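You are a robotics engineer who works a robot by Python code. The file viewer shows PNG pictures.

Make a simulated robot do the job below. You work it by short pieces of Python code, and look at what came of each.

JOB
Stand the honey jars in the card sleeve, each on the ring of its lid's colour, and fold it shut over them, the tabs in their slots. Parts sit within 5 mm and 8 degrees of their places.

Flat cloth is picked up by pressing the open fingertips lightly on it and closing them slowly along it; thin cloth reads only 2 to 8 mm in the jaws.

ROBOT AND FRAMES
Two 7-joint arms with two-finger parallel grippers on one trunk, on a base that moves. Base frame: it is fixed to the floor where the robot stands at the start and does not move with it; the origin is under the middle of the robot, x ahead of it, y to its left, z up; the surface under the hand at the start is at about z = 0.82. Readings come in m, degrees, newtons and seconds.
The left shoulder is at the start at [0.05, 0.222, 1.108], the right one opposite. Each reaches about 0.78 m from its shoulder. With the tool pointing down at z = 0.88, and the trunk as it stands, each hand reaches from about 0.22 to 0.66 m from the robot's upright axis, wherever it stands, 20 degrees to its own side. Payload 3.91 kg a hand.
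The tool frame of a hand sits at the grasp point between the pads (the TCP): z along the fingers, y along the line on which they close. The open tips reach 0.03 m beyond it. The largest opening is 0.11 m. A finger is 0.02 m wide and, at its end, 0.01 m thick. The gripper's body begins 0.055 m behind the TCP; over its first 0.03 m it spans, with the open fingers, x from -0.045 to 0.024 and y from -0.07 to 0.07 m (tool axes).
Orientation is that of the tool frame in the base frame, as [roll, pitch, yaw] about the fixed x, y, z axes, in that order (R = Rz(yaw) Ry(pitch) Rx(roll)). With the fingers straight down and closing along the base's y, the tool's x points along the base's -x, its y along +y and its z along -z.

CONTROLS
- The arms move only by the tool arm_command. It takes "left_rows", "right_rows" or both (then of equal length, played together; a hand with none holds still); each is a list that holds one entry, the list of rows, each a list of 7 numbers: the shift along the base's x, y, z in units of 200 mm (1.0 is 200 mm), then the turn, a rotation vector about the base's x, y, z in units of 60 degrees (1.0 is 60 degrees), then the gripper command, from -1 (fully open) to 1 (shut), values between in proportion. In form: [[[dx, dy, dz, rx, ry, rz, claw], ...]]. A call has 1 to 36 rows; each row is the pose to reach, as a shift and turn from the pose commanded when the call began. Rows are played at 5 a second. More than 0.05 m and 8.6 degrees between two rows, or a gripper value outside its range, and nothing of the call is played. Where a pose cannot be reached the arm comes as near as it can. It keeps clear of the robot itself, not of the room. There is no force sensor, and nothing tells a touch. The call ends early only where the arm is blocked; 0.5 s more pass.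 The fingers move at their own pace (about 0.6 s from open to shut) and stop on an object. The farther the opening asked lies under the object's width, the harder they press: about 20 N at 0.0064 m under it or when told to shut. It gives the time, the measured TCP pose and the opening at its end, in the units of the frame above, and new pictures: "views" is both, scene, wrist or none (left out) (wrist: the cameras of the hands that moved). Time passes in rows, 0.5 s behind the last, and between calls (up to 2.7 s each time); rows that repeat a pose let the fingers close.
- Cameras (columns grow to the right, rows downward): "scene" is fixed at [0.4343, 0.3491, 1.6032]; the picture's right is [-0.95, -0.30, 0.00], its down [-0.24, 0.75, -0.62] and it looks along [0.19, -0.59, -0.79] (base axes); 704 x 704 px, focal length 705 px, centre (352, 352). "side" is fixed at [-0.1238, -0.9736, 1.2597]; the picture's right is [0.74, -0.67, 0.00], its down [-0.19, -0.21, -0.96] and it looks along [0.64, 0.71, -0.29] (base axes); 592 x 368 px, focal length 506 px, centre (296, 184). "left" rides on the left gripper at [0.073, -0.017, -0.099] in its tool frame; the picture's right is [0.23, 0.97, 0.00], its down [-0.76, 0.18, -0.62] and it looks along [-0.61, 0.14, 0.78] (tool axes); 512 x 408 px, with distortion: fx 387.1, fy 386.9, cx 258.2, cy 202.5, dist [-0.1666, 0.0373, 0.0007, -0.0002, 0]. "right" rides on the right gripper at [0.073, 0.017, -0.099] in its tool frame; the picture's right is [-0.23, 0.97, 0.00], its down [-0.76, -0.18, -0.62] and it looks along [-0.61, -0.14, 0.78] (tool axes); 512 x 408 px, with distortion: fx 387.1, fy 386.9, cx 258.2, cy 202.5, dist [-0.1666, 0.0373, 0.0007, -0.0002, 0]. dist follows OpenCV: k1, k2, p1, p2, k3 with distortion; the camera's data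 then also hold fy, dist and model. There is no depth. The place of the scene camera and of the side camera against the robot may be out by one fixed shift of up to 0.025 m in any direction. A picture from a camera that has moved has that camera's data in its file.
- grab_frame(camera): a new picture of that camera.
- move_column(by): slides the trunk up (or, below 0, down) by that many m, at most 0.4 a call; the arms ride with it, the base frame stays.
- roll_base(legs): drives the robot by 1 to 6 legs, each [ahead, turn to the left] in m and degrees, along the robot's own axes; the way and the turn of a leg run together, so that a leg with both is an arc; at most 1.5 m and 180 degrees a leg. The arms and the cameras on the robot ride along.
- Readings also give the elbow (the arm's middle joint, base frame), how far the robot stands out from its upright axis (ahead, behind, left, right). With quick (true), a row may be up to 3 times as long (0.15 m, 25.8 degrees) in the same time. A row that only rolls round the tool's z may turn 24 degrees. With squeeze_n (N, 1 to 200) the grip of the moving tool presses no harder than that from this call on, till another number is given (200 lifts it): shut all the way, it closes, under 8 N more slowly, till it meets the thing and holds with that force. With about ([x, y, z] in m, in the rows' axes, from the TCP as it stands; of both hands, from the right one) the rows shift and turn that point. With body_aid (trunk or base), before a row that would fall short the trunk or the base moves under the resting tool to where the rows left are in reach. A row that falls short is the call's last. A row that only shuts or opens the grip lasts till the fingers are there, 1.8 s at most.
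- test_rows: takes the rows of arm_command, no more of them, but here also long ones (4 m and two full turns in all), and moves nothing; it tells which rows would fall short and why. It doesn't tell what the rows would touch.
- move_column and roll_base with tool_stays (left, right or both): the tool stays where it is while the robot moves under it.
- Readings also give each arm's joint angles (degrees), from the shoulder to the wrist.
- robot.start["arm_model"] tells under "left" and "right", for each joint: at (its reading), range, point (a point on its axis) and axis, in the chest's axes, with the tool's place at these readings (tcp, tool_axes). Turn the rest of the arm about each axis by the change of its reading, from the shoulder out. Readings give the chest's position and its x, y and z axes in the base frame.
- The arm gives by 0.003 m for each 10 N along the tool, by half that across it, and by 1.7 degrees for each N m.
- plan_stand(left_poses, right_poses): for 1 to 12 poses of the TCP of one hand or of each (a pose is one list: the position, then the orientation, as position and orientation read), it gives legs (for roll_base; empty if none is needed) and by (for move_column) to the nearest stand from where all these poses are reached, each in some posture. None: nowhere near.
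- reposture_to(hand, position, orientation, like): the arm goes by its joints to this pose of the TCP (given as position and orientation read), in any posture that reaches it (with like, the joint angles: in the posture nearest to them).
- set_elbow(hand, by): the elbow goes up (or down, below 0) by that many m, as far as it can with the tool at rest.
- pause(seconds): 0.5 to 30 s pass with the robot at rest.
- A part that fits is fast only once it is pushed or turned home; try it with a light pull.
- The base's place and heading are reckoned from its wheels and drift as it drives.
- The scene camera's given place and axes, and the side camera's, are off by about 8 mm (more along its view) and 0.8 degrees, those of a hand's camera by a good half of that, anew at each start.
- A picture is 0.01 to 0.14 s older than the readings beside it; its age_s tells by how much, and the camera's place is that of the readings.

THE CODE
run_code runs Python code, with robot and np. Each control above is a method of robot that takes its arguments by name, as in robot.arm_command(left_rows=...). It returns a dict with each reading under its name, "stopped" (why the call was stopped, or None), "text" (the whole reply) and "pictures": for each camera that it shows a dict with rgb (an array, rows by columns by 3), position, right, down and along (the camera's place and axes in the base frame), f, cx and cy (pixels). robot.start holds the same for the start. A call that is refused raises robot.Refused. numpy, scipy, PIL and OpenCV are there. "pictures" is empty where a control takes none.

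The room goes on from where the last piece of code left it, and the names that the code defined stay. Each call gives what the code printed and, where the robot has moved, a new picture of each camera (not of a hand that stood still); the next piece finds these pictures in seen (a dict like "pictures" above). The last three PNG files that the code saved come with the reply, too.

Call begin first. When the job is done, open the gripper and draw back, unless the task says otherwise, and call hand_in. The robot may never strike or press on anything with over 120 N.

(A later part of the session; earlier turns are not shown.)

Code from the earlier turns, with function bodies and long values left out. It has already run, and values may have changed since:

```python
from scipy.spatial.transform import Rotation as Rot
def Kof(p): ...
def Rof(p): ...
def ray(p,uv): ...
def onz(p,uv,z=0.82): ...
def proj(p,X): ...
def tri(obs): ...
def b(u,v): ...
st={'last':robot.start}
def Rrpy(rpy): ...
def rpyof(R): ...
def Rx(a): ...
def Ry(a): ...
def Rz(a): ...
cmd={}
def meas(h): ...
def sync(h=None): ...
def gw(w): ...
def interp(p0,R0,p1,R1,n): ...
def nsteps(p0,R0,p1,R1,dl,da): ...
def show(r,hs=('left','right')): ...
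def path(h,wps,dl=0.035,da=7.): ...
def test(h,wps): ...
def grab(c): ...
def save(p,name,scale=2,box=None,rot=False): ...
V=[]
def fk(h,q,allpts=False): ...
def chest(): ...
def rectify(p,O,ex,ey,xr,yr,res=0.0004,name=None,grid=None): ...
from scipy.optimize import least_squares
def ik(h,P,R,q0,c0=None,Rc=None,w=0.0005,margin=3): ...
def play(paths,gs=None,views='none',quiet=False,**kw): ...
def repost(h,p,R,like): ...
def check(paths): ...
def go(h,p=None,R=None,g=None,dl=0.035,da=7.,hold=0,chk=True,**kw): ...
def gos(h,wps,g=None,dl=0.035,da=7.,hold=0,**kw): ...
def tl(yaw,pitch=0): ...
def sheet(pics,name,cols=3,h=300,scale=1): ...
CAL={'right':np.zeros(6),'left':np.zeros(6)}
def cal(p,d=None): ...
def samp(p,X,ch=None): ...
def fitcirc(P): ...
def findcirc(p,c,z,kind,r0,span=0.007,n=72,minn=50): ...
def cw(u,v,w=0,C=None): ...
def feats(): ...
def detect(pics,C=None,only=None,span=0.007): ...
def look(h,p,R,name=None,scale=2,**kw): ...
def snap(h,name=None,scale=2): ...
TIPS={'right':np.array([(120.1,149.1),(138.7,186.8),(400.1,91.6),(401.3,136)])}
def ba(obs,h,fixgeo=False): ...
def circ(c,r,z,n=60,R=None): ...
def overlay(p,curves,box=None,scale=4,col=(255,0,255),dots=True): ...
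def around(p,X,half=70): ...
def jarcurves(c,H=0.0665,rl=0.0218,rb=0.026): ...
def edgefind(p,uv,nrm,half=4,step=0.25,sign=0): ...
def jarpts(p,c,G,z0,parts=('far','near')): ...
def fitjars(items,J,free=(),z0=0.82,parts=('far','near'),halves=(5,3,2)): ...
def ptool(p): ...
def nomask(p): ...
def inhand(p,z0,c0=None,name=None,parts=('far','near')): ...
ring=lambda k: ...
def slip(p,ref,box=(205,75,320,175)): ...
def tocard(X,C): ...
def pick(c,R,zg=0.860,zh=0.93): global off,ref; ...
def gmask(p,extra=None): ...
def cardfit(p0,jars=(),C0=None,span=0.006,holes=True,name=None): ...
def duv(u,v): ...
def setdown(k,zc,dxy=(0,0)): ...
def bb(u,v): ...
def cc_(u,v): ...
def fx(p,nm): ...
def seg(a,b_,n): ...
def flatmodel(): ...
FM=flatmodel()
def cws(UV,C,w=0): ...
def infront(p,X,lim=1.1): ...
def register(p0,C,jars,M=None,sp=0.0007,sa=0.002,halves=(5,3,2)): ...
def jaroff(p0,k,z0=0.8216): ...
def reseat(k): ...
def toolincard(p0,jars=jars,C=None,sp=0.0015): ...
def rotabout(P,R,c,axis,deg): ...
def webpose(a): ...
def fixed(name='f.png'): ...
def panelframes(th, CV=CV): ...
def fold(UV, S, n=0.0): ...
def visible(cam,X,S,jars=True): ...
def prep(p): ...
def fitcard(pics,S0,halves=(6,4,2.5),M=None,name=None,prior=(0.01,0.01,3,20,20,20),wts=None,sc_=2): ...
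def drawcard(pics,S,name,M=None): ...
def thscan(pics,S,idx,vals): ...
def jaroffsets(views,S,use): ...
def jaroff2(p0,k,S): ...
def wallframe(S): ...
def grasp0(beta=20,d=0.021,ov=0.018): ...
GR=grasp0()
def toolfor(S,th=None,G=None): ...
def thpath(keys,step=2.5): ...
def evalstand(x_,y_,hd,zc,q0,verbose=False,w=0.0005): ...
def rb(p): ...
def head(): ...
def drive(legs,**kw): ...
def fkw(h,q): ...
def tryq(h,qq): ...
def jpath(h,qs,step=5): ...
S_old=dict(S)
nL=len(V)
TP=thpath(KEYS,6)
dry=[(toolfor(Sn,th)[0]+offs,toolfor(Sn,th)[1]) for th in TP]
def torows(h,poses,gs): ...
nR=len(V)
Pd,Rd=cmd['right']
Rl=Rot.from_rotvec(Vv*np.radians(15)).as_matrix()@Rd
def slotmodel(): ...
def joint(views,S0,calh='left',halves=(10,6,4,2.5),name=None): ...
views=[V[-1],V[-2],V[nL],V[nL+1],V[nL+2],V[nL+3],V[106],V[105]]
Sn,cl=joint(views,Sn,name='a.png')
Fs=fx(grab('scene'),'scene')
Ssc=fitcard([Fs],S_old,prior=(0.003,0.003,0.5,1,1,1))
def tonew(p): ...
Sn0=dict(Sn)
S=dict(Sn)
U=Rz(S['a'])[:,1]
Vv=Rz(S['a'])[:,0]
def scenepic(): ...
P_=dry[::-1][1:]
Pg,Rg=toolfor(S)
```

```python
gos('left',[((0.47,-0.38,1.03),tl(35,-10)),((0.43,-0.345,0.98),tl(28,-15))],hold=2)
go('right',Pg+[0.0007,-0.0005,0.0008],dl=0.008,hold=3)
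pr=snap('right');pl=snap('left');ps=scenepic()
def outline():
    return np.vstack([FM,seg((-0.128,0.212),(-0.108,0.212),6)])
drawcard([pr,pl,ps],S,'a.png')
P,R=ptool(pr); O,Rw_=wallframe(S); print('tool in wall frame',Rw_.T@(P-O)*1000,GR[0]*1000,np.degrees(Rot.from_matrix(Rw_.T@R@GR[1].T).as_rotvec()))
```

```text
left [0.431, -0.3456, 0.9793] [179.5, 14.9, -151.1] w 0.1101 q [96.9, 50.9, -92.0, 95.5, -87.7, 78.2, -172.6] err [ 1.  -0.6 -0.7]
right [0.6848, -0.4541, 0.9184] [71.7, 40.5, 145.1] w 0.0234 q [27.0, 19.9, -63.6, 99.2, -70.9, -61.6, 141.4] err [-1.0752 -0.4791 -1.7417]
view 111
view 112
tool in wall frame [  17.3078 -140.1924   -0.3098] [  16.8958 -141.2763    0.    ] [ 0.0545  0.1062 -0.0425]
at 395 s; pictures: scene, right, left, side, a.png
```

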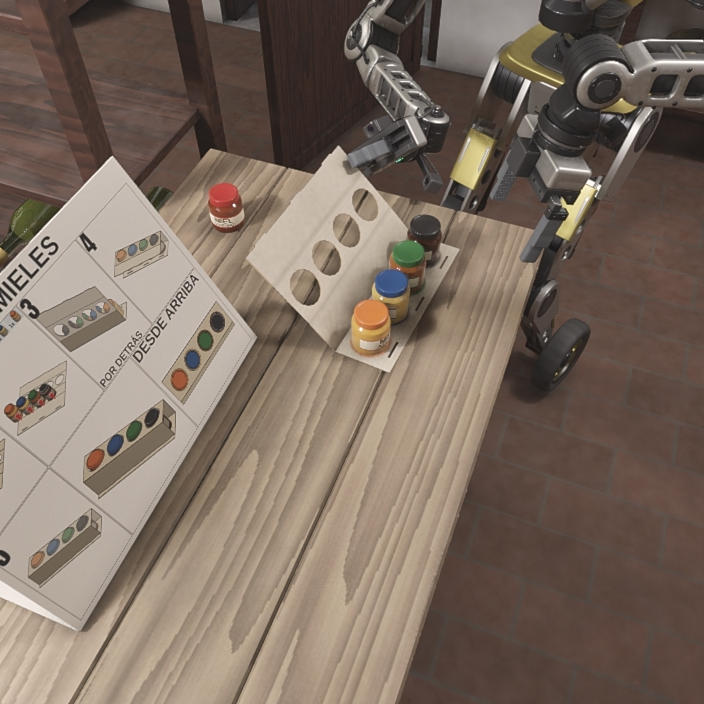

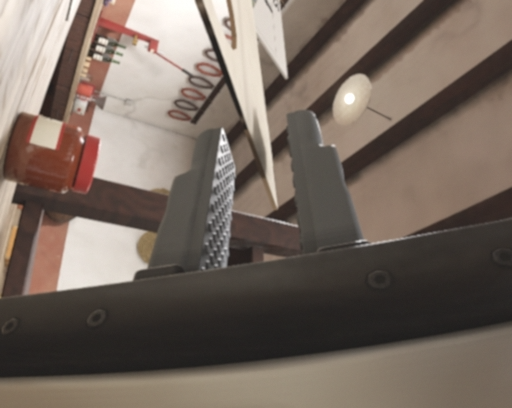

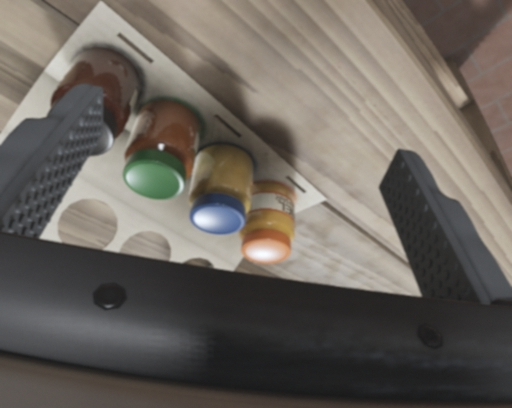

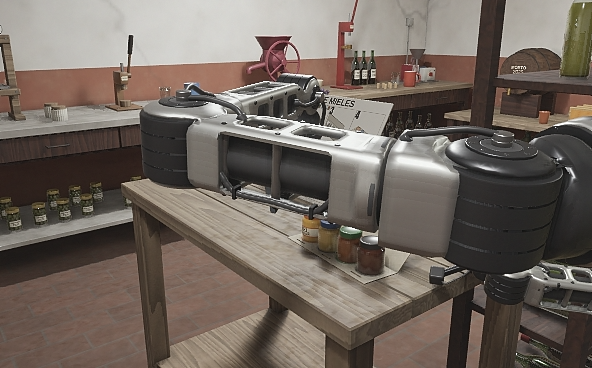

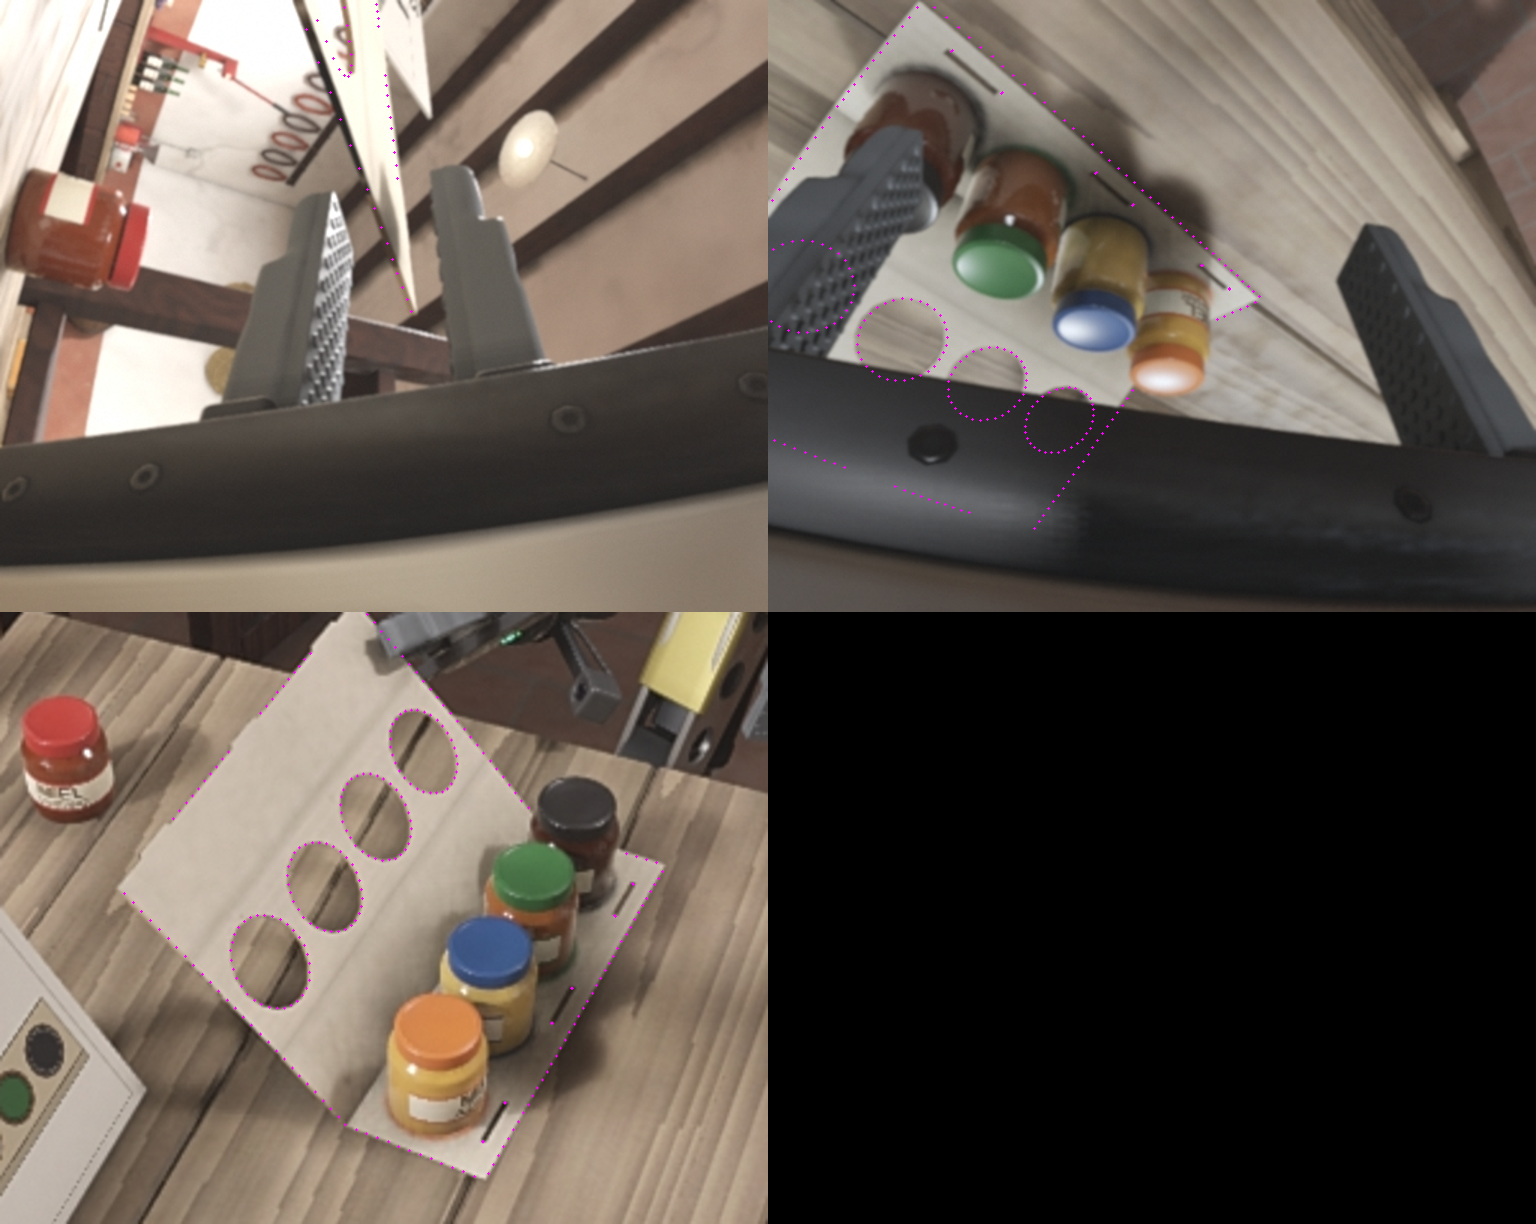

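```python
for w in (0.012,0.006): go('right',g=gw(w),hold=2,quiet=True)
go('right',g=1.,hold=4)
pr0=snap('right');ps=scenepic()
S=fitcard([ps,pr0],S,prior=(0.001,0.001,0.1,1,1,1),wts=[0.6,0.2])
bias=np.array([-0.00065,0.0004,-0.00125])
O,Rw_=wallframe(S); Pc,Rc_=cmd['right']; GA=(Rw_.T@(Pc+bias-O),Rw_.T@Rc_); print(GA[0],np.degrees(Rot.from_matrix(GA[1]@GR[1].T).as_rotvec()))
Sref=dict(S); thc=np.array(S['th'])
def foldto(keys,step=2.0,hold=3,extra=None):
    global thc
    T=thpath([thc]+list(keys),step)[1:]; P_=[]
    for th in T:
        P,R=toolfor(Sref,th,GA); P_.append((P-bias,R))
    check({'right':P_}); play({'right':P_+P_[-1:]*hold}); thc=T[-1]
def state(name='a.png',th=None,use=('scene','left')):
    global S,pl,ps,pr
    pl=snap('left');ps=scenepic();pr=snap('right')
    S=fitcard([ps],dict(S,th=np.array(thc if th is None else th)),prior=(0.005,0.005,1,5,5,5))
    print('base shift mm',(S['o']-Sref['o'])*1000,'yaw',round(S['a']-Sref['a'],2),'th cmd',thc.round(1))
    drawcard([ps,pl,pr],S,name)
foldto([(54,12,4),(68,25,10)])
state()
```

```text
right [0.6847, -0.4541, 0.9184] [71.7, 40.5, 145.1] w 0.001 q [27.0, 19.9, -63.6, 99.2, -70.9, -61.6, 141.3] err [-1.1752 -0.4791 -1.7417]
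view 113
card [ 0.5716 -0.294  -8.0693 44.7771 -0.1608  0.2548] n [270, 25] med px 0.12
[ 0.0165 -0.1417 -0.0004] [-0.0244  1.0681 -0.025 ]
right [0.601, -0.4418, 0.9574] [-31.2, 66.7, 52.9] w 0.001 q [37.8, 19.7, -75.6, 100.8, -71.5, -55.2, 89.1] err [ 0.4333 -0.2738 -0.042 ]
view 114
view 115
card [ 0.5715 -0.2947 -8.0985 69.8867 21.2881  9.1159] n [269] med px 0.18
base shift mm [-0.155  -0.6668  0.    ] yaw -0.03 th cmd [68. 25. 10.]
at 405 s; pictures: scene, right, side, a.png
```

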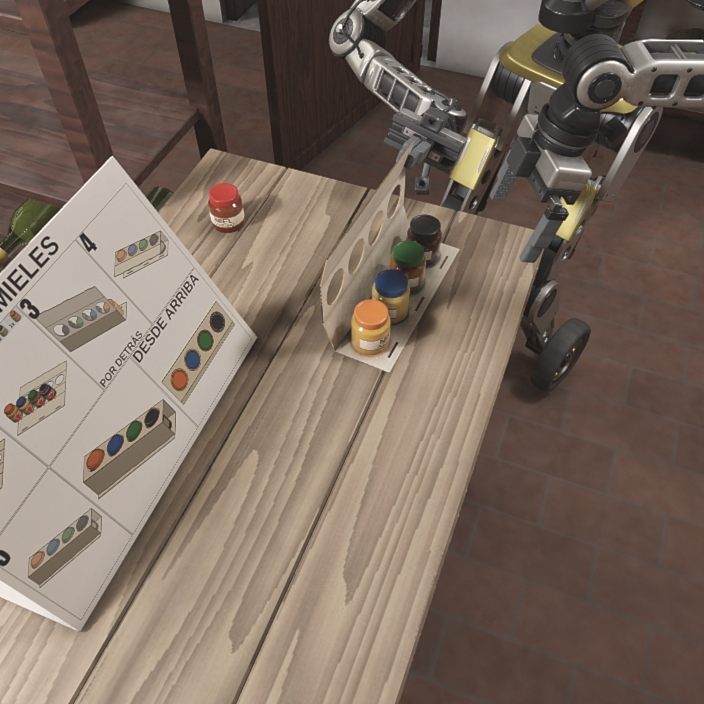

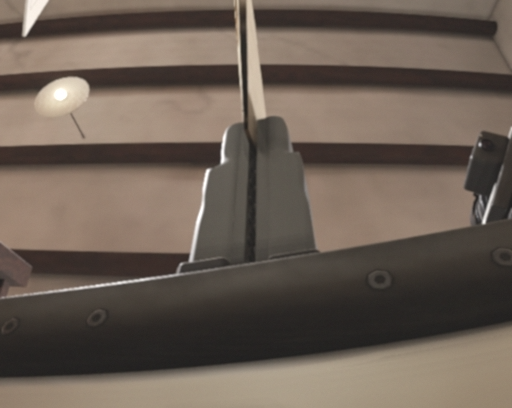

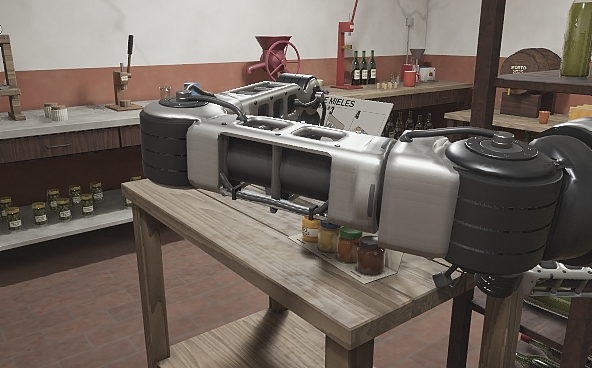

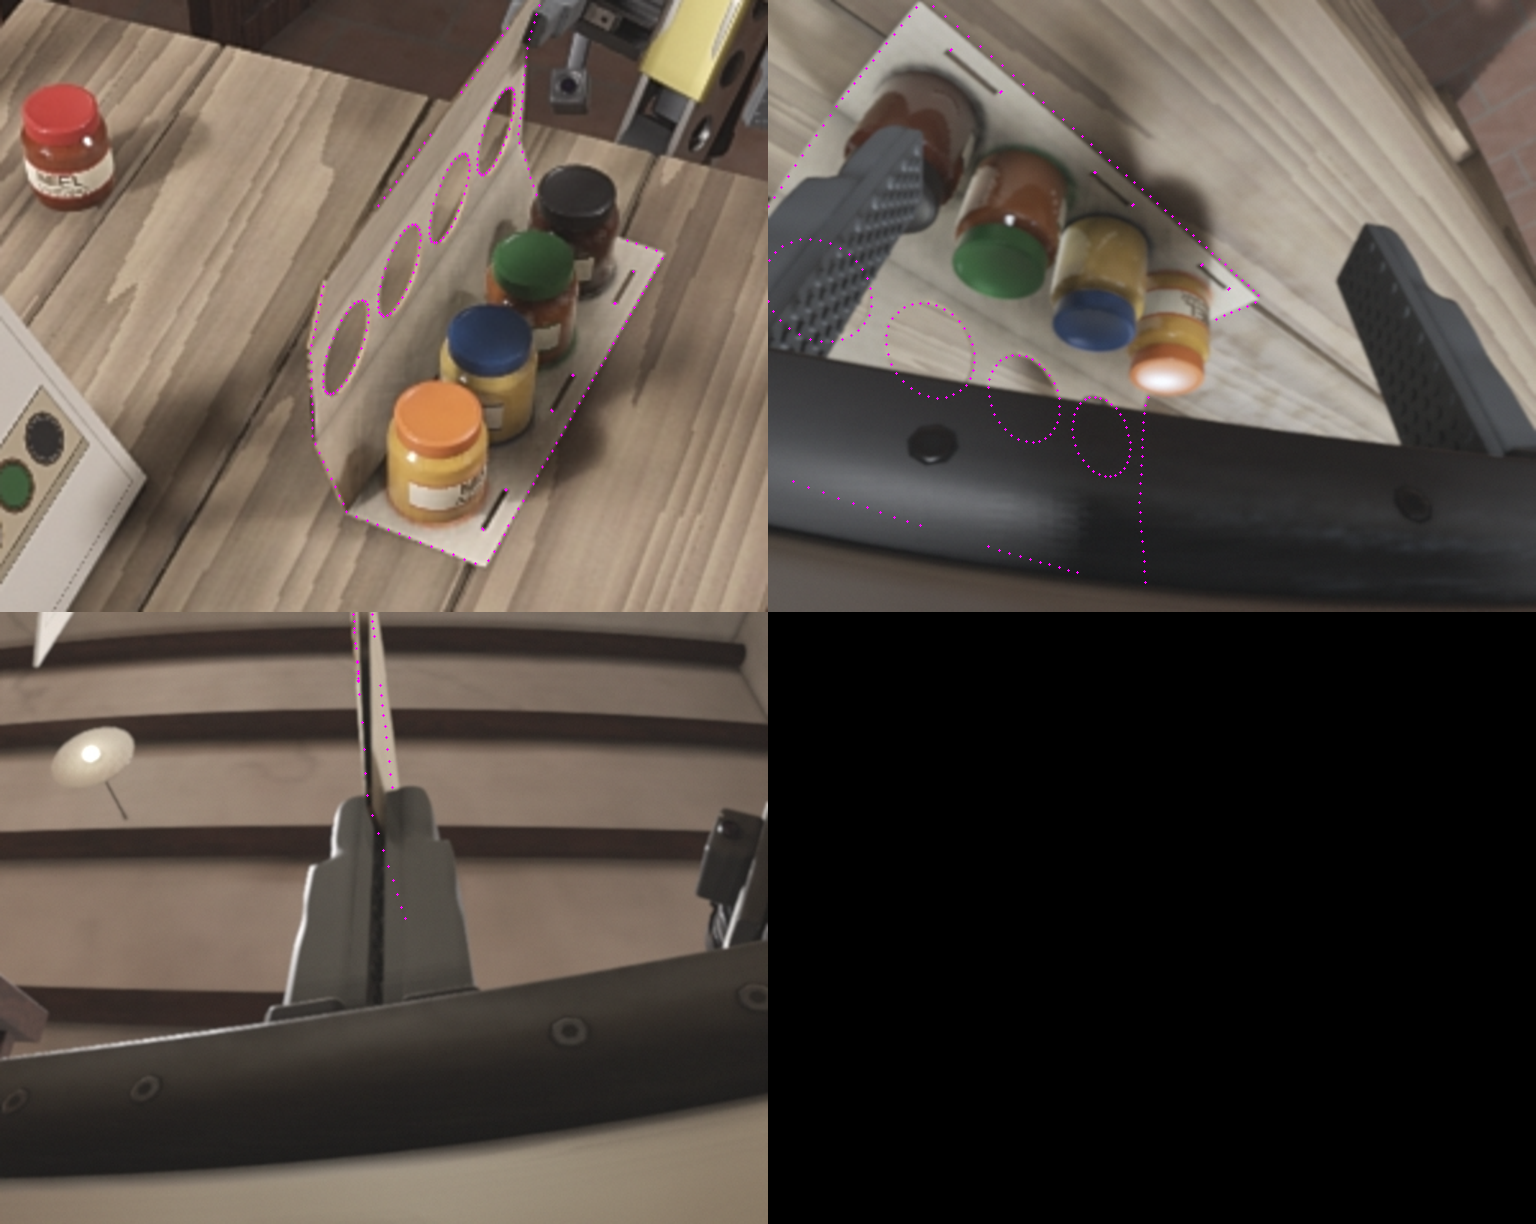

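```python
foldto([(84,45,28)])
state('b.png',th=thc+[1,-2,-2])
assert np.linalg.norm(S['o']-Sref['o'])<0.004
foldto([(89,68,52)])
state('a.png',th=thc+[0,-1,-3])
```

```text
right [0.5342, -0.4315, 0.9357] [-81.3, 22.9, 13.7] w 0.001 q [49.8, 17.9, -88.2, 101.3, -52.4, -50.9, 33.6] err [-0.9147  0.7468 -0.7881]
view 116
view 117
card [ 0.5715 -0.2941 -8.0007 83.3017 44.4916 27.767 ] n [263] med px 0.14
base shift mm [-0.0944 -0.0869  0.    ] yaw 0.07 th cmd [84. 45. 28.]
right [0.511, -0.4301, 0.8938] [-100.3, -25.9, 14.3] w 0.0011 q [66.8, 11.8, -104.8, 101.1, -23.6, -60.9, -16.0] err [-0.0208 -1.2691 -1.9234]
view 118
view 119
card [ 0.5717 -0.294  -7.9406 87.3088 69.6448 49.6515] n [216] med px 0.1
base shift mm [0.0975 0.0177 0.    ] yaw 0.13 th cmd [89. 68. 52.]
at 418 s; pictures: scene, right, side, b.png, a.png
```

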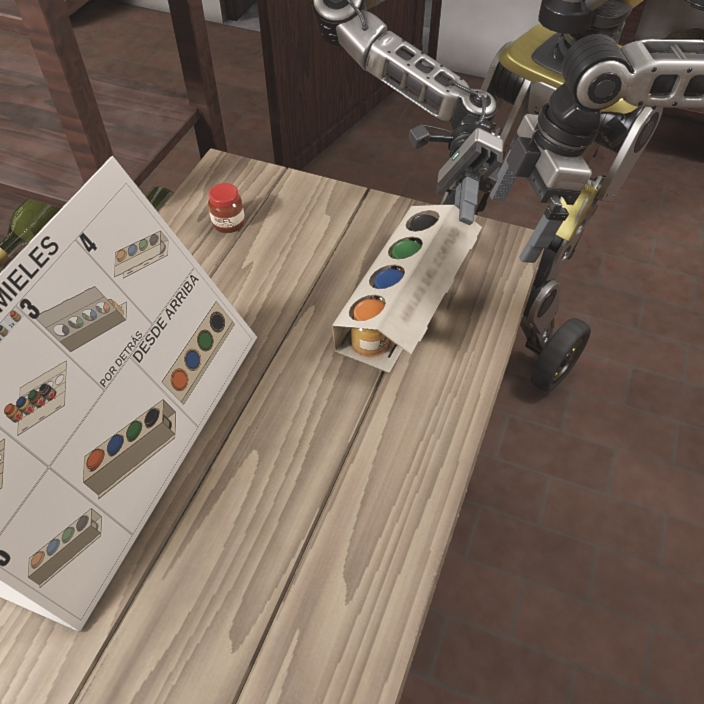

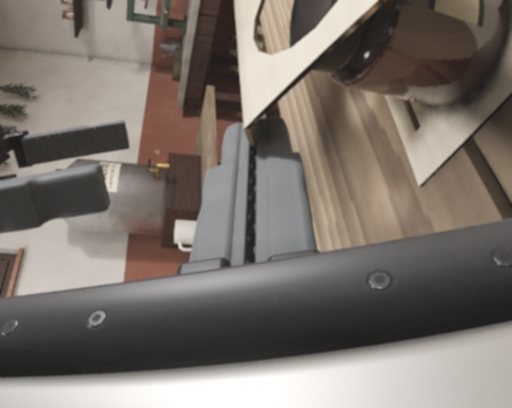

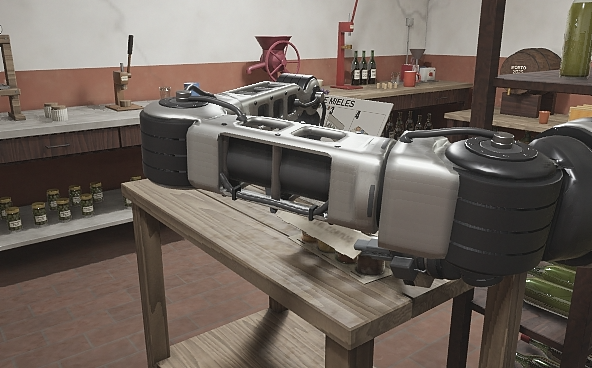

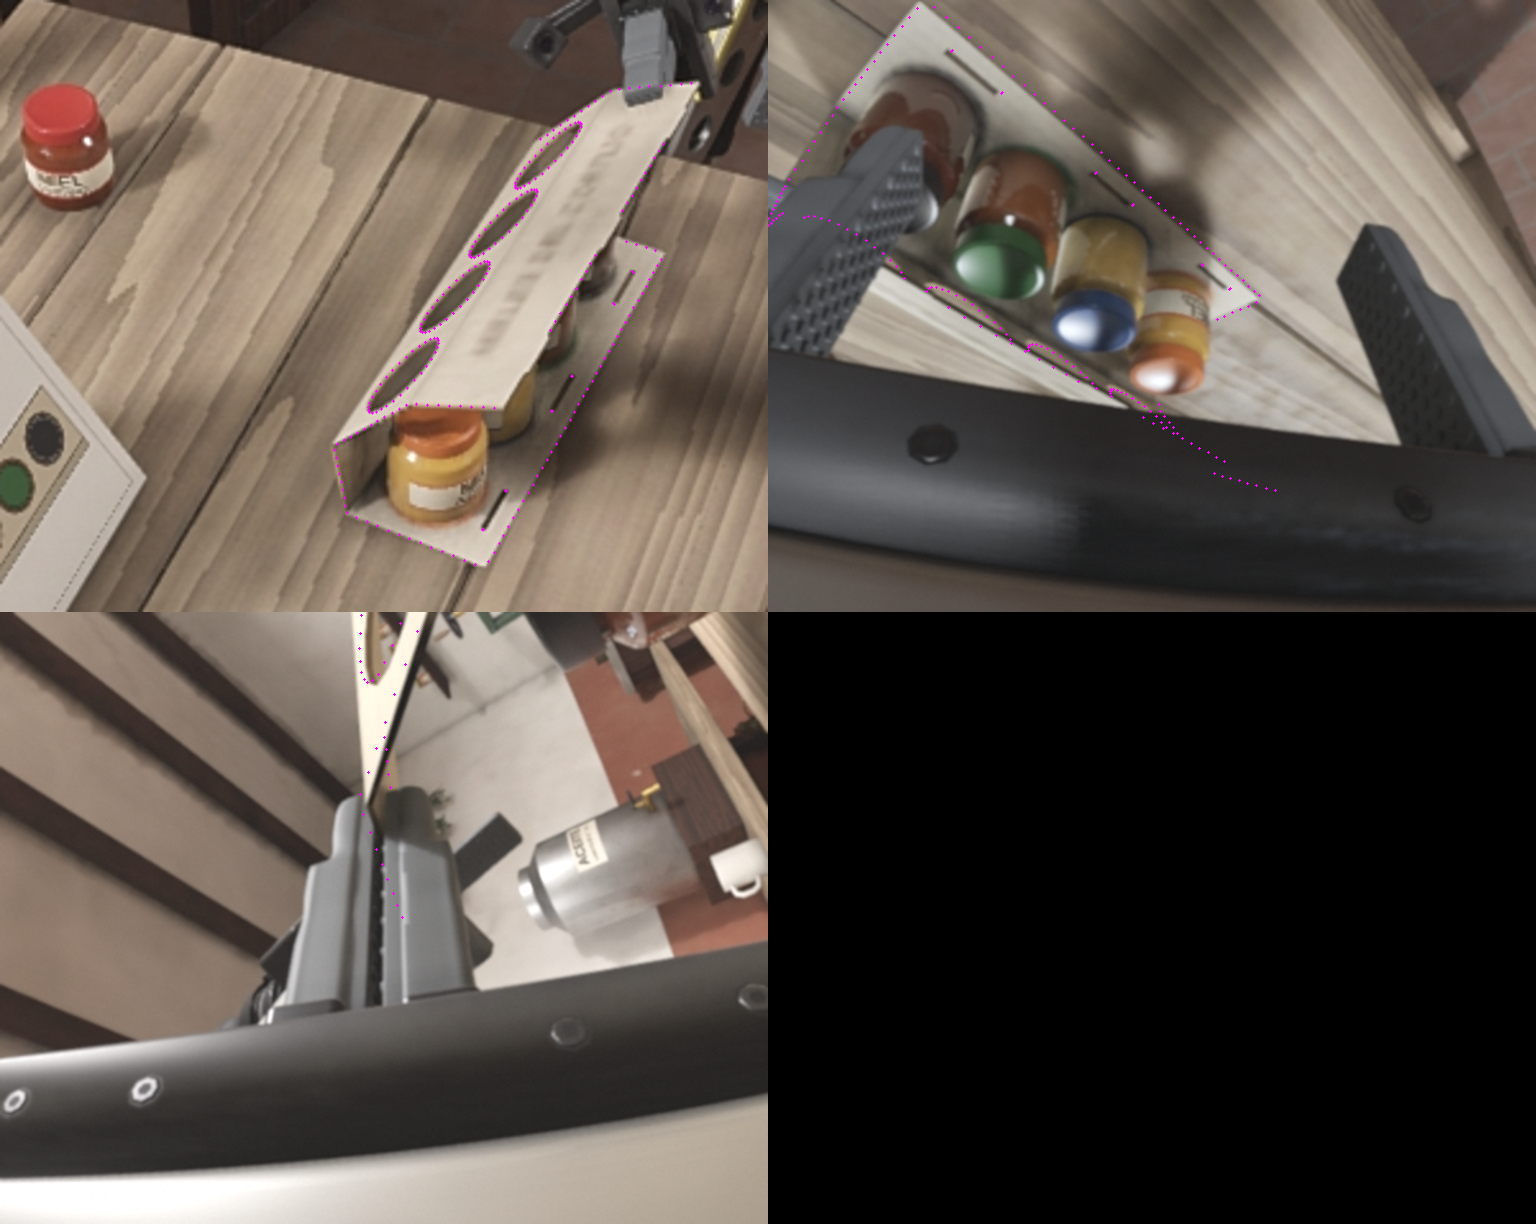

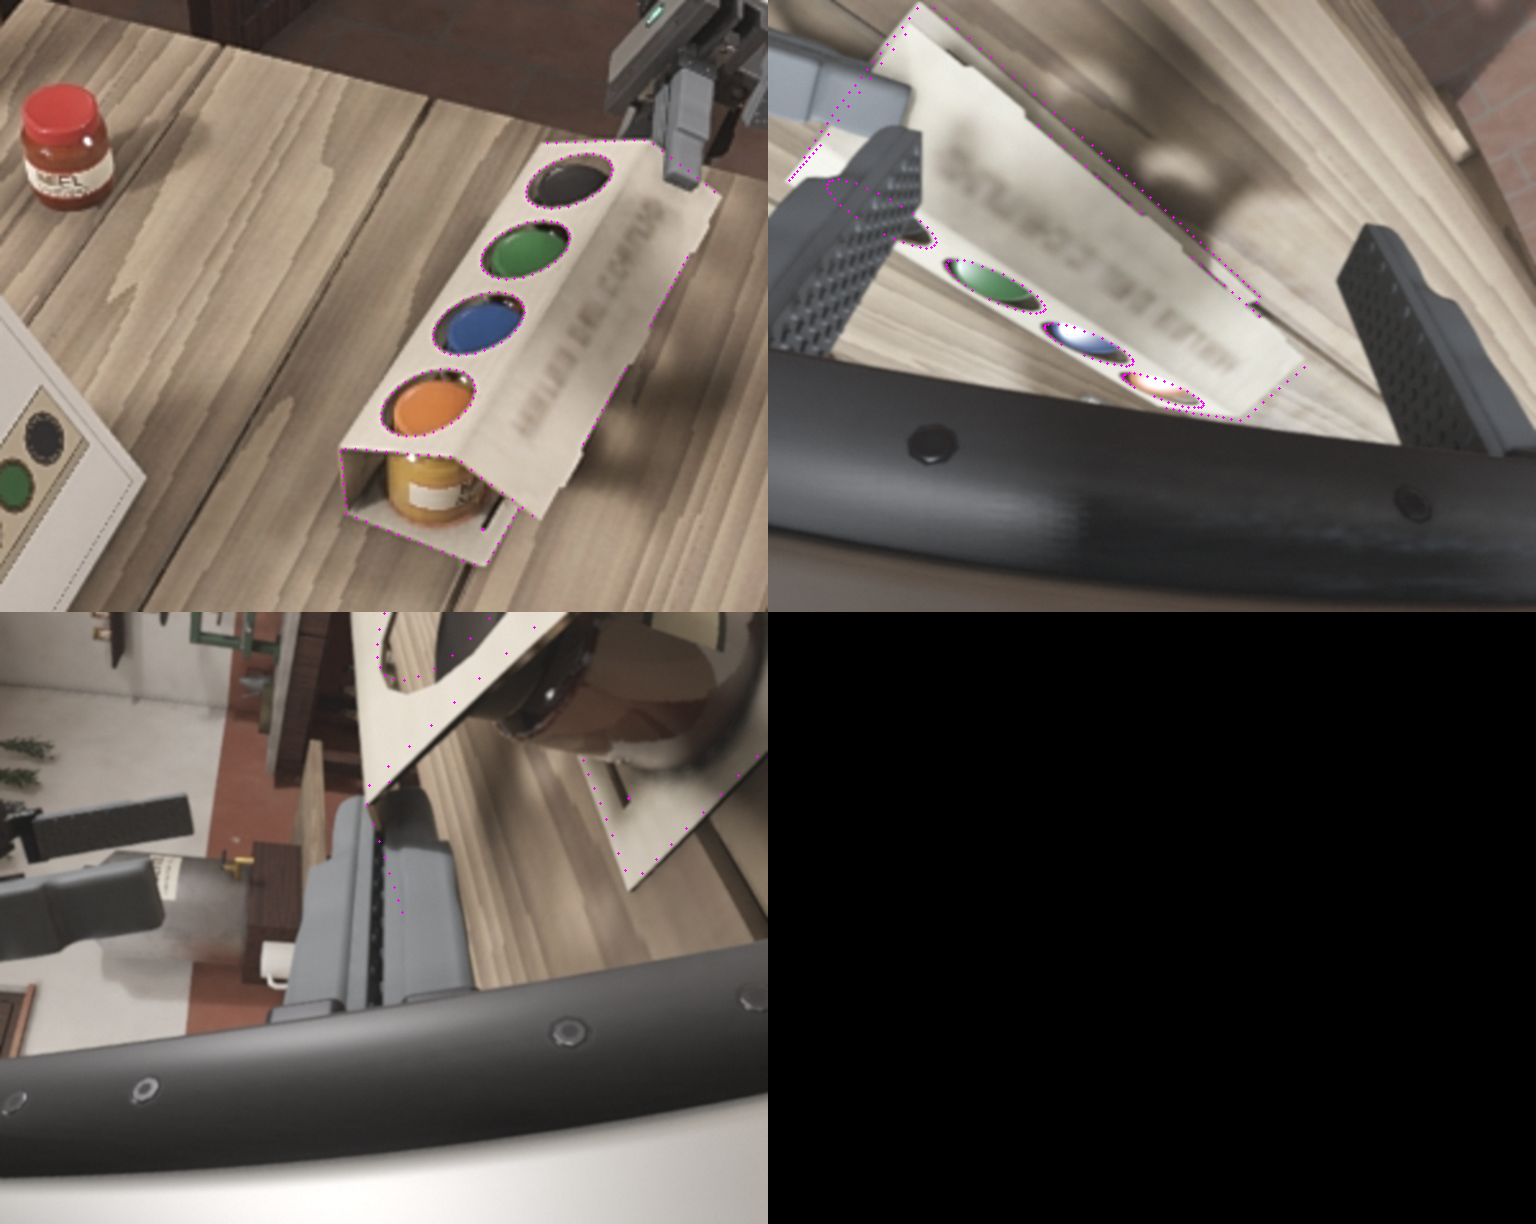

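```python
dth=np.array([1.7,-1.6,2.3])
foldto([np.array([89.7,79,66])+dth],step=1.5)
state('b.png',th=thc-dth)
assert np.linalg.norm(S['o']-Sref['o'])<0.003
foldto([np.array([90,84,86])+dth],step=1.5)
gos('left',[((0.42,-0.335,0.95),tl(35,-30)),((0.45,-0.325,0.885),tl(32,-42))],hold=4,dl=0.02,da=5)
state('a.png',th=thc-dth)
save(pl,'c.png',3,box=(0,0,512,300),rot=True)
```

```text
right [0.5102, -0.4291, 0.8742] [-116.7, -51.1, 24.7] w 0.0011 q [74.2, 5.5, -112.3, 99.2, -9.8, -69.3, -38.5] err [ 0.2656 -0.4232 -2.0208]
view 120
view 121
card [ 0.5714 -0.294  -8.0135 88.6408 80.3636 65.1329] n [193] med px 0.1
base shift mm [-0.2206  0.031   0.    ] yaw 0.06 th cmd [91.4 77.4 68.3]
right [0.5164, -0.4294, 0.8652] [-154.9, -68.2, 58.3] w 0.0011 q [79.4, -0.7, -117.7, 96.8, 0.7, -77.0, -57.6] err [ 1.022   0.0486 -2.0724]
left hand would fall short: row 1 (row 1: joint 7 at its end (1 is at the shoulder); short by 0.009 m and 4.0 degrees; another posture of the arm reaches the last pose; with body_aid the robot looks for a place from which the rows are in reach)
Traceback (most recent call last):
  File "code76", line 7, in <module>
    gos('left',[((0.42,-0.335,0.95),tl(35,-30)),((0.45,-0.325,0.885),tl(32,-42))],hold=4,dl=0.02,da=5)
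    ~~~^^^^^^^^^^^^^^^^^^^^^^^^^^^^^^^^^^^^^^^^^^^^^^^^^^^^^^^^^^^^^^^^^^^^^^^^^^^^^^^^^^^^^^^^^^^^^^^
  File "code12", line 18, in gos
    P=path(h,wps,dl,da); check({h:P}); P+=[P[-1]]*hold
                         ~~~~~^^^^^^^
  File "code12", line 11, in check
    print(r['text']); raise RuntimeError('would fall short; nothing moved')
                      ^^^^^^^^^^^^^^^^^^^^^^^^^^^^^^^^^^^^^^^^^^^^^^^^^^^^^
RuntimeError: would fall short; nothing moved
at 427 s; pictures: scene, right, side, b.png
```

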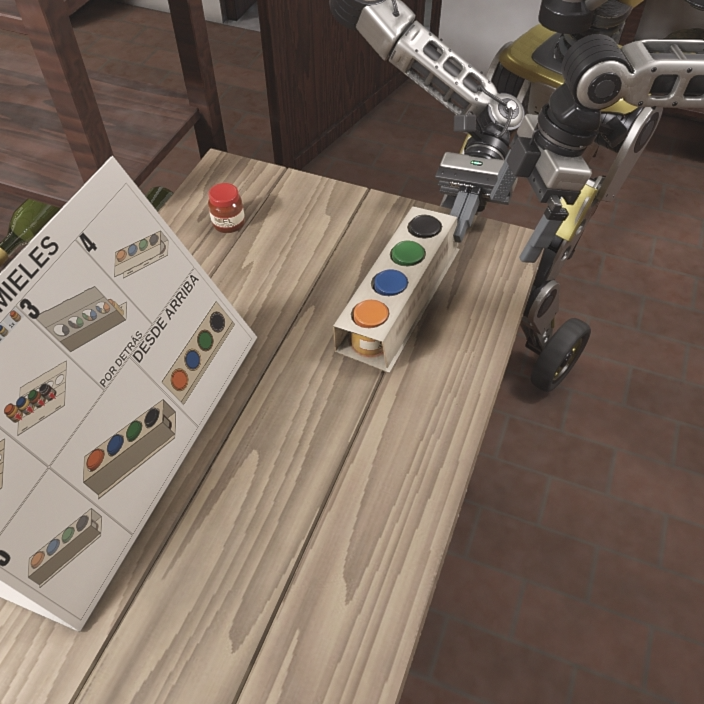

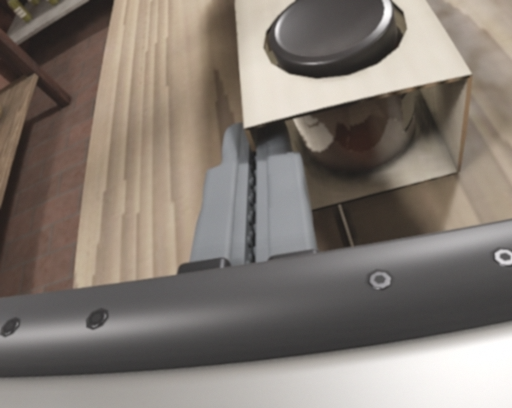

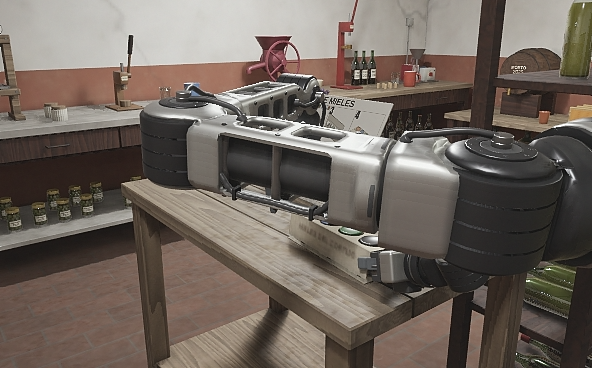

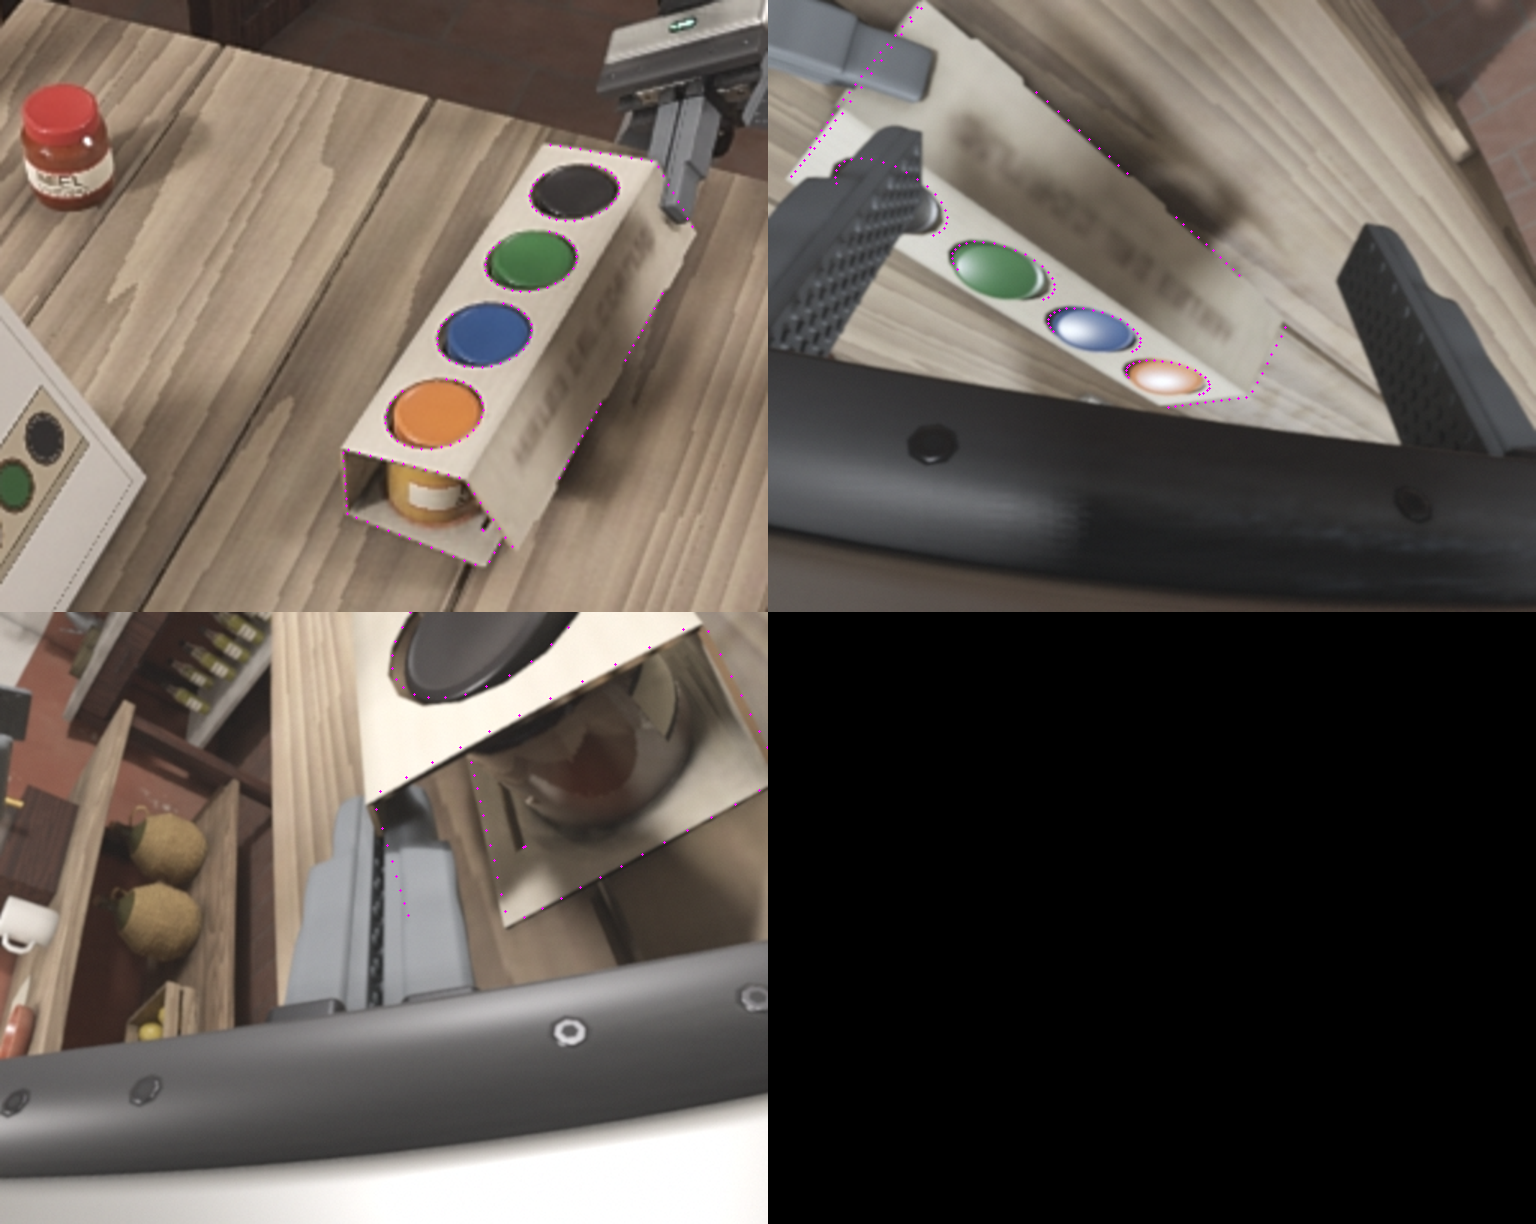

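```python
def tryp(h,wps,**kw):
    try: gos(h,wps,**kw); return True
    except RuntimeError as e: return False
ok=tryp('left',[((0.425,-0.345,0.98),tl(42,-15)),((0.41,-0.345,0.95),tl(40,-32)),((0.425,-0.34,0.885),tl(33,-42))],hold=4,dl=0.02,da=5)
print(ok)
state('a.png',th=thc-dth)
save(pl,'c.png',3,box=(0,0,512,300),rot=True)
```

```text
left [0.4228, -0.341, 0.8844] [179.9, 42.2, -146.9] w 0.1101 q [78.7, 65.0, -94.7, 108.0, -111.8, 36.4, -161.6] err [-2.2 -1.  -0.6]
True
view 122
view 123
card [ 0.5713 -0.294  -7.99   88.892  85.3483 78.7157] n [154] med px 0.09
base shift mm [-0.3199  0.068   0.    ] yaw 0.08 th cmd [91.7 82.4 88.3]
at 430 s; pictures: scene, left, side, a.png, c.png
```

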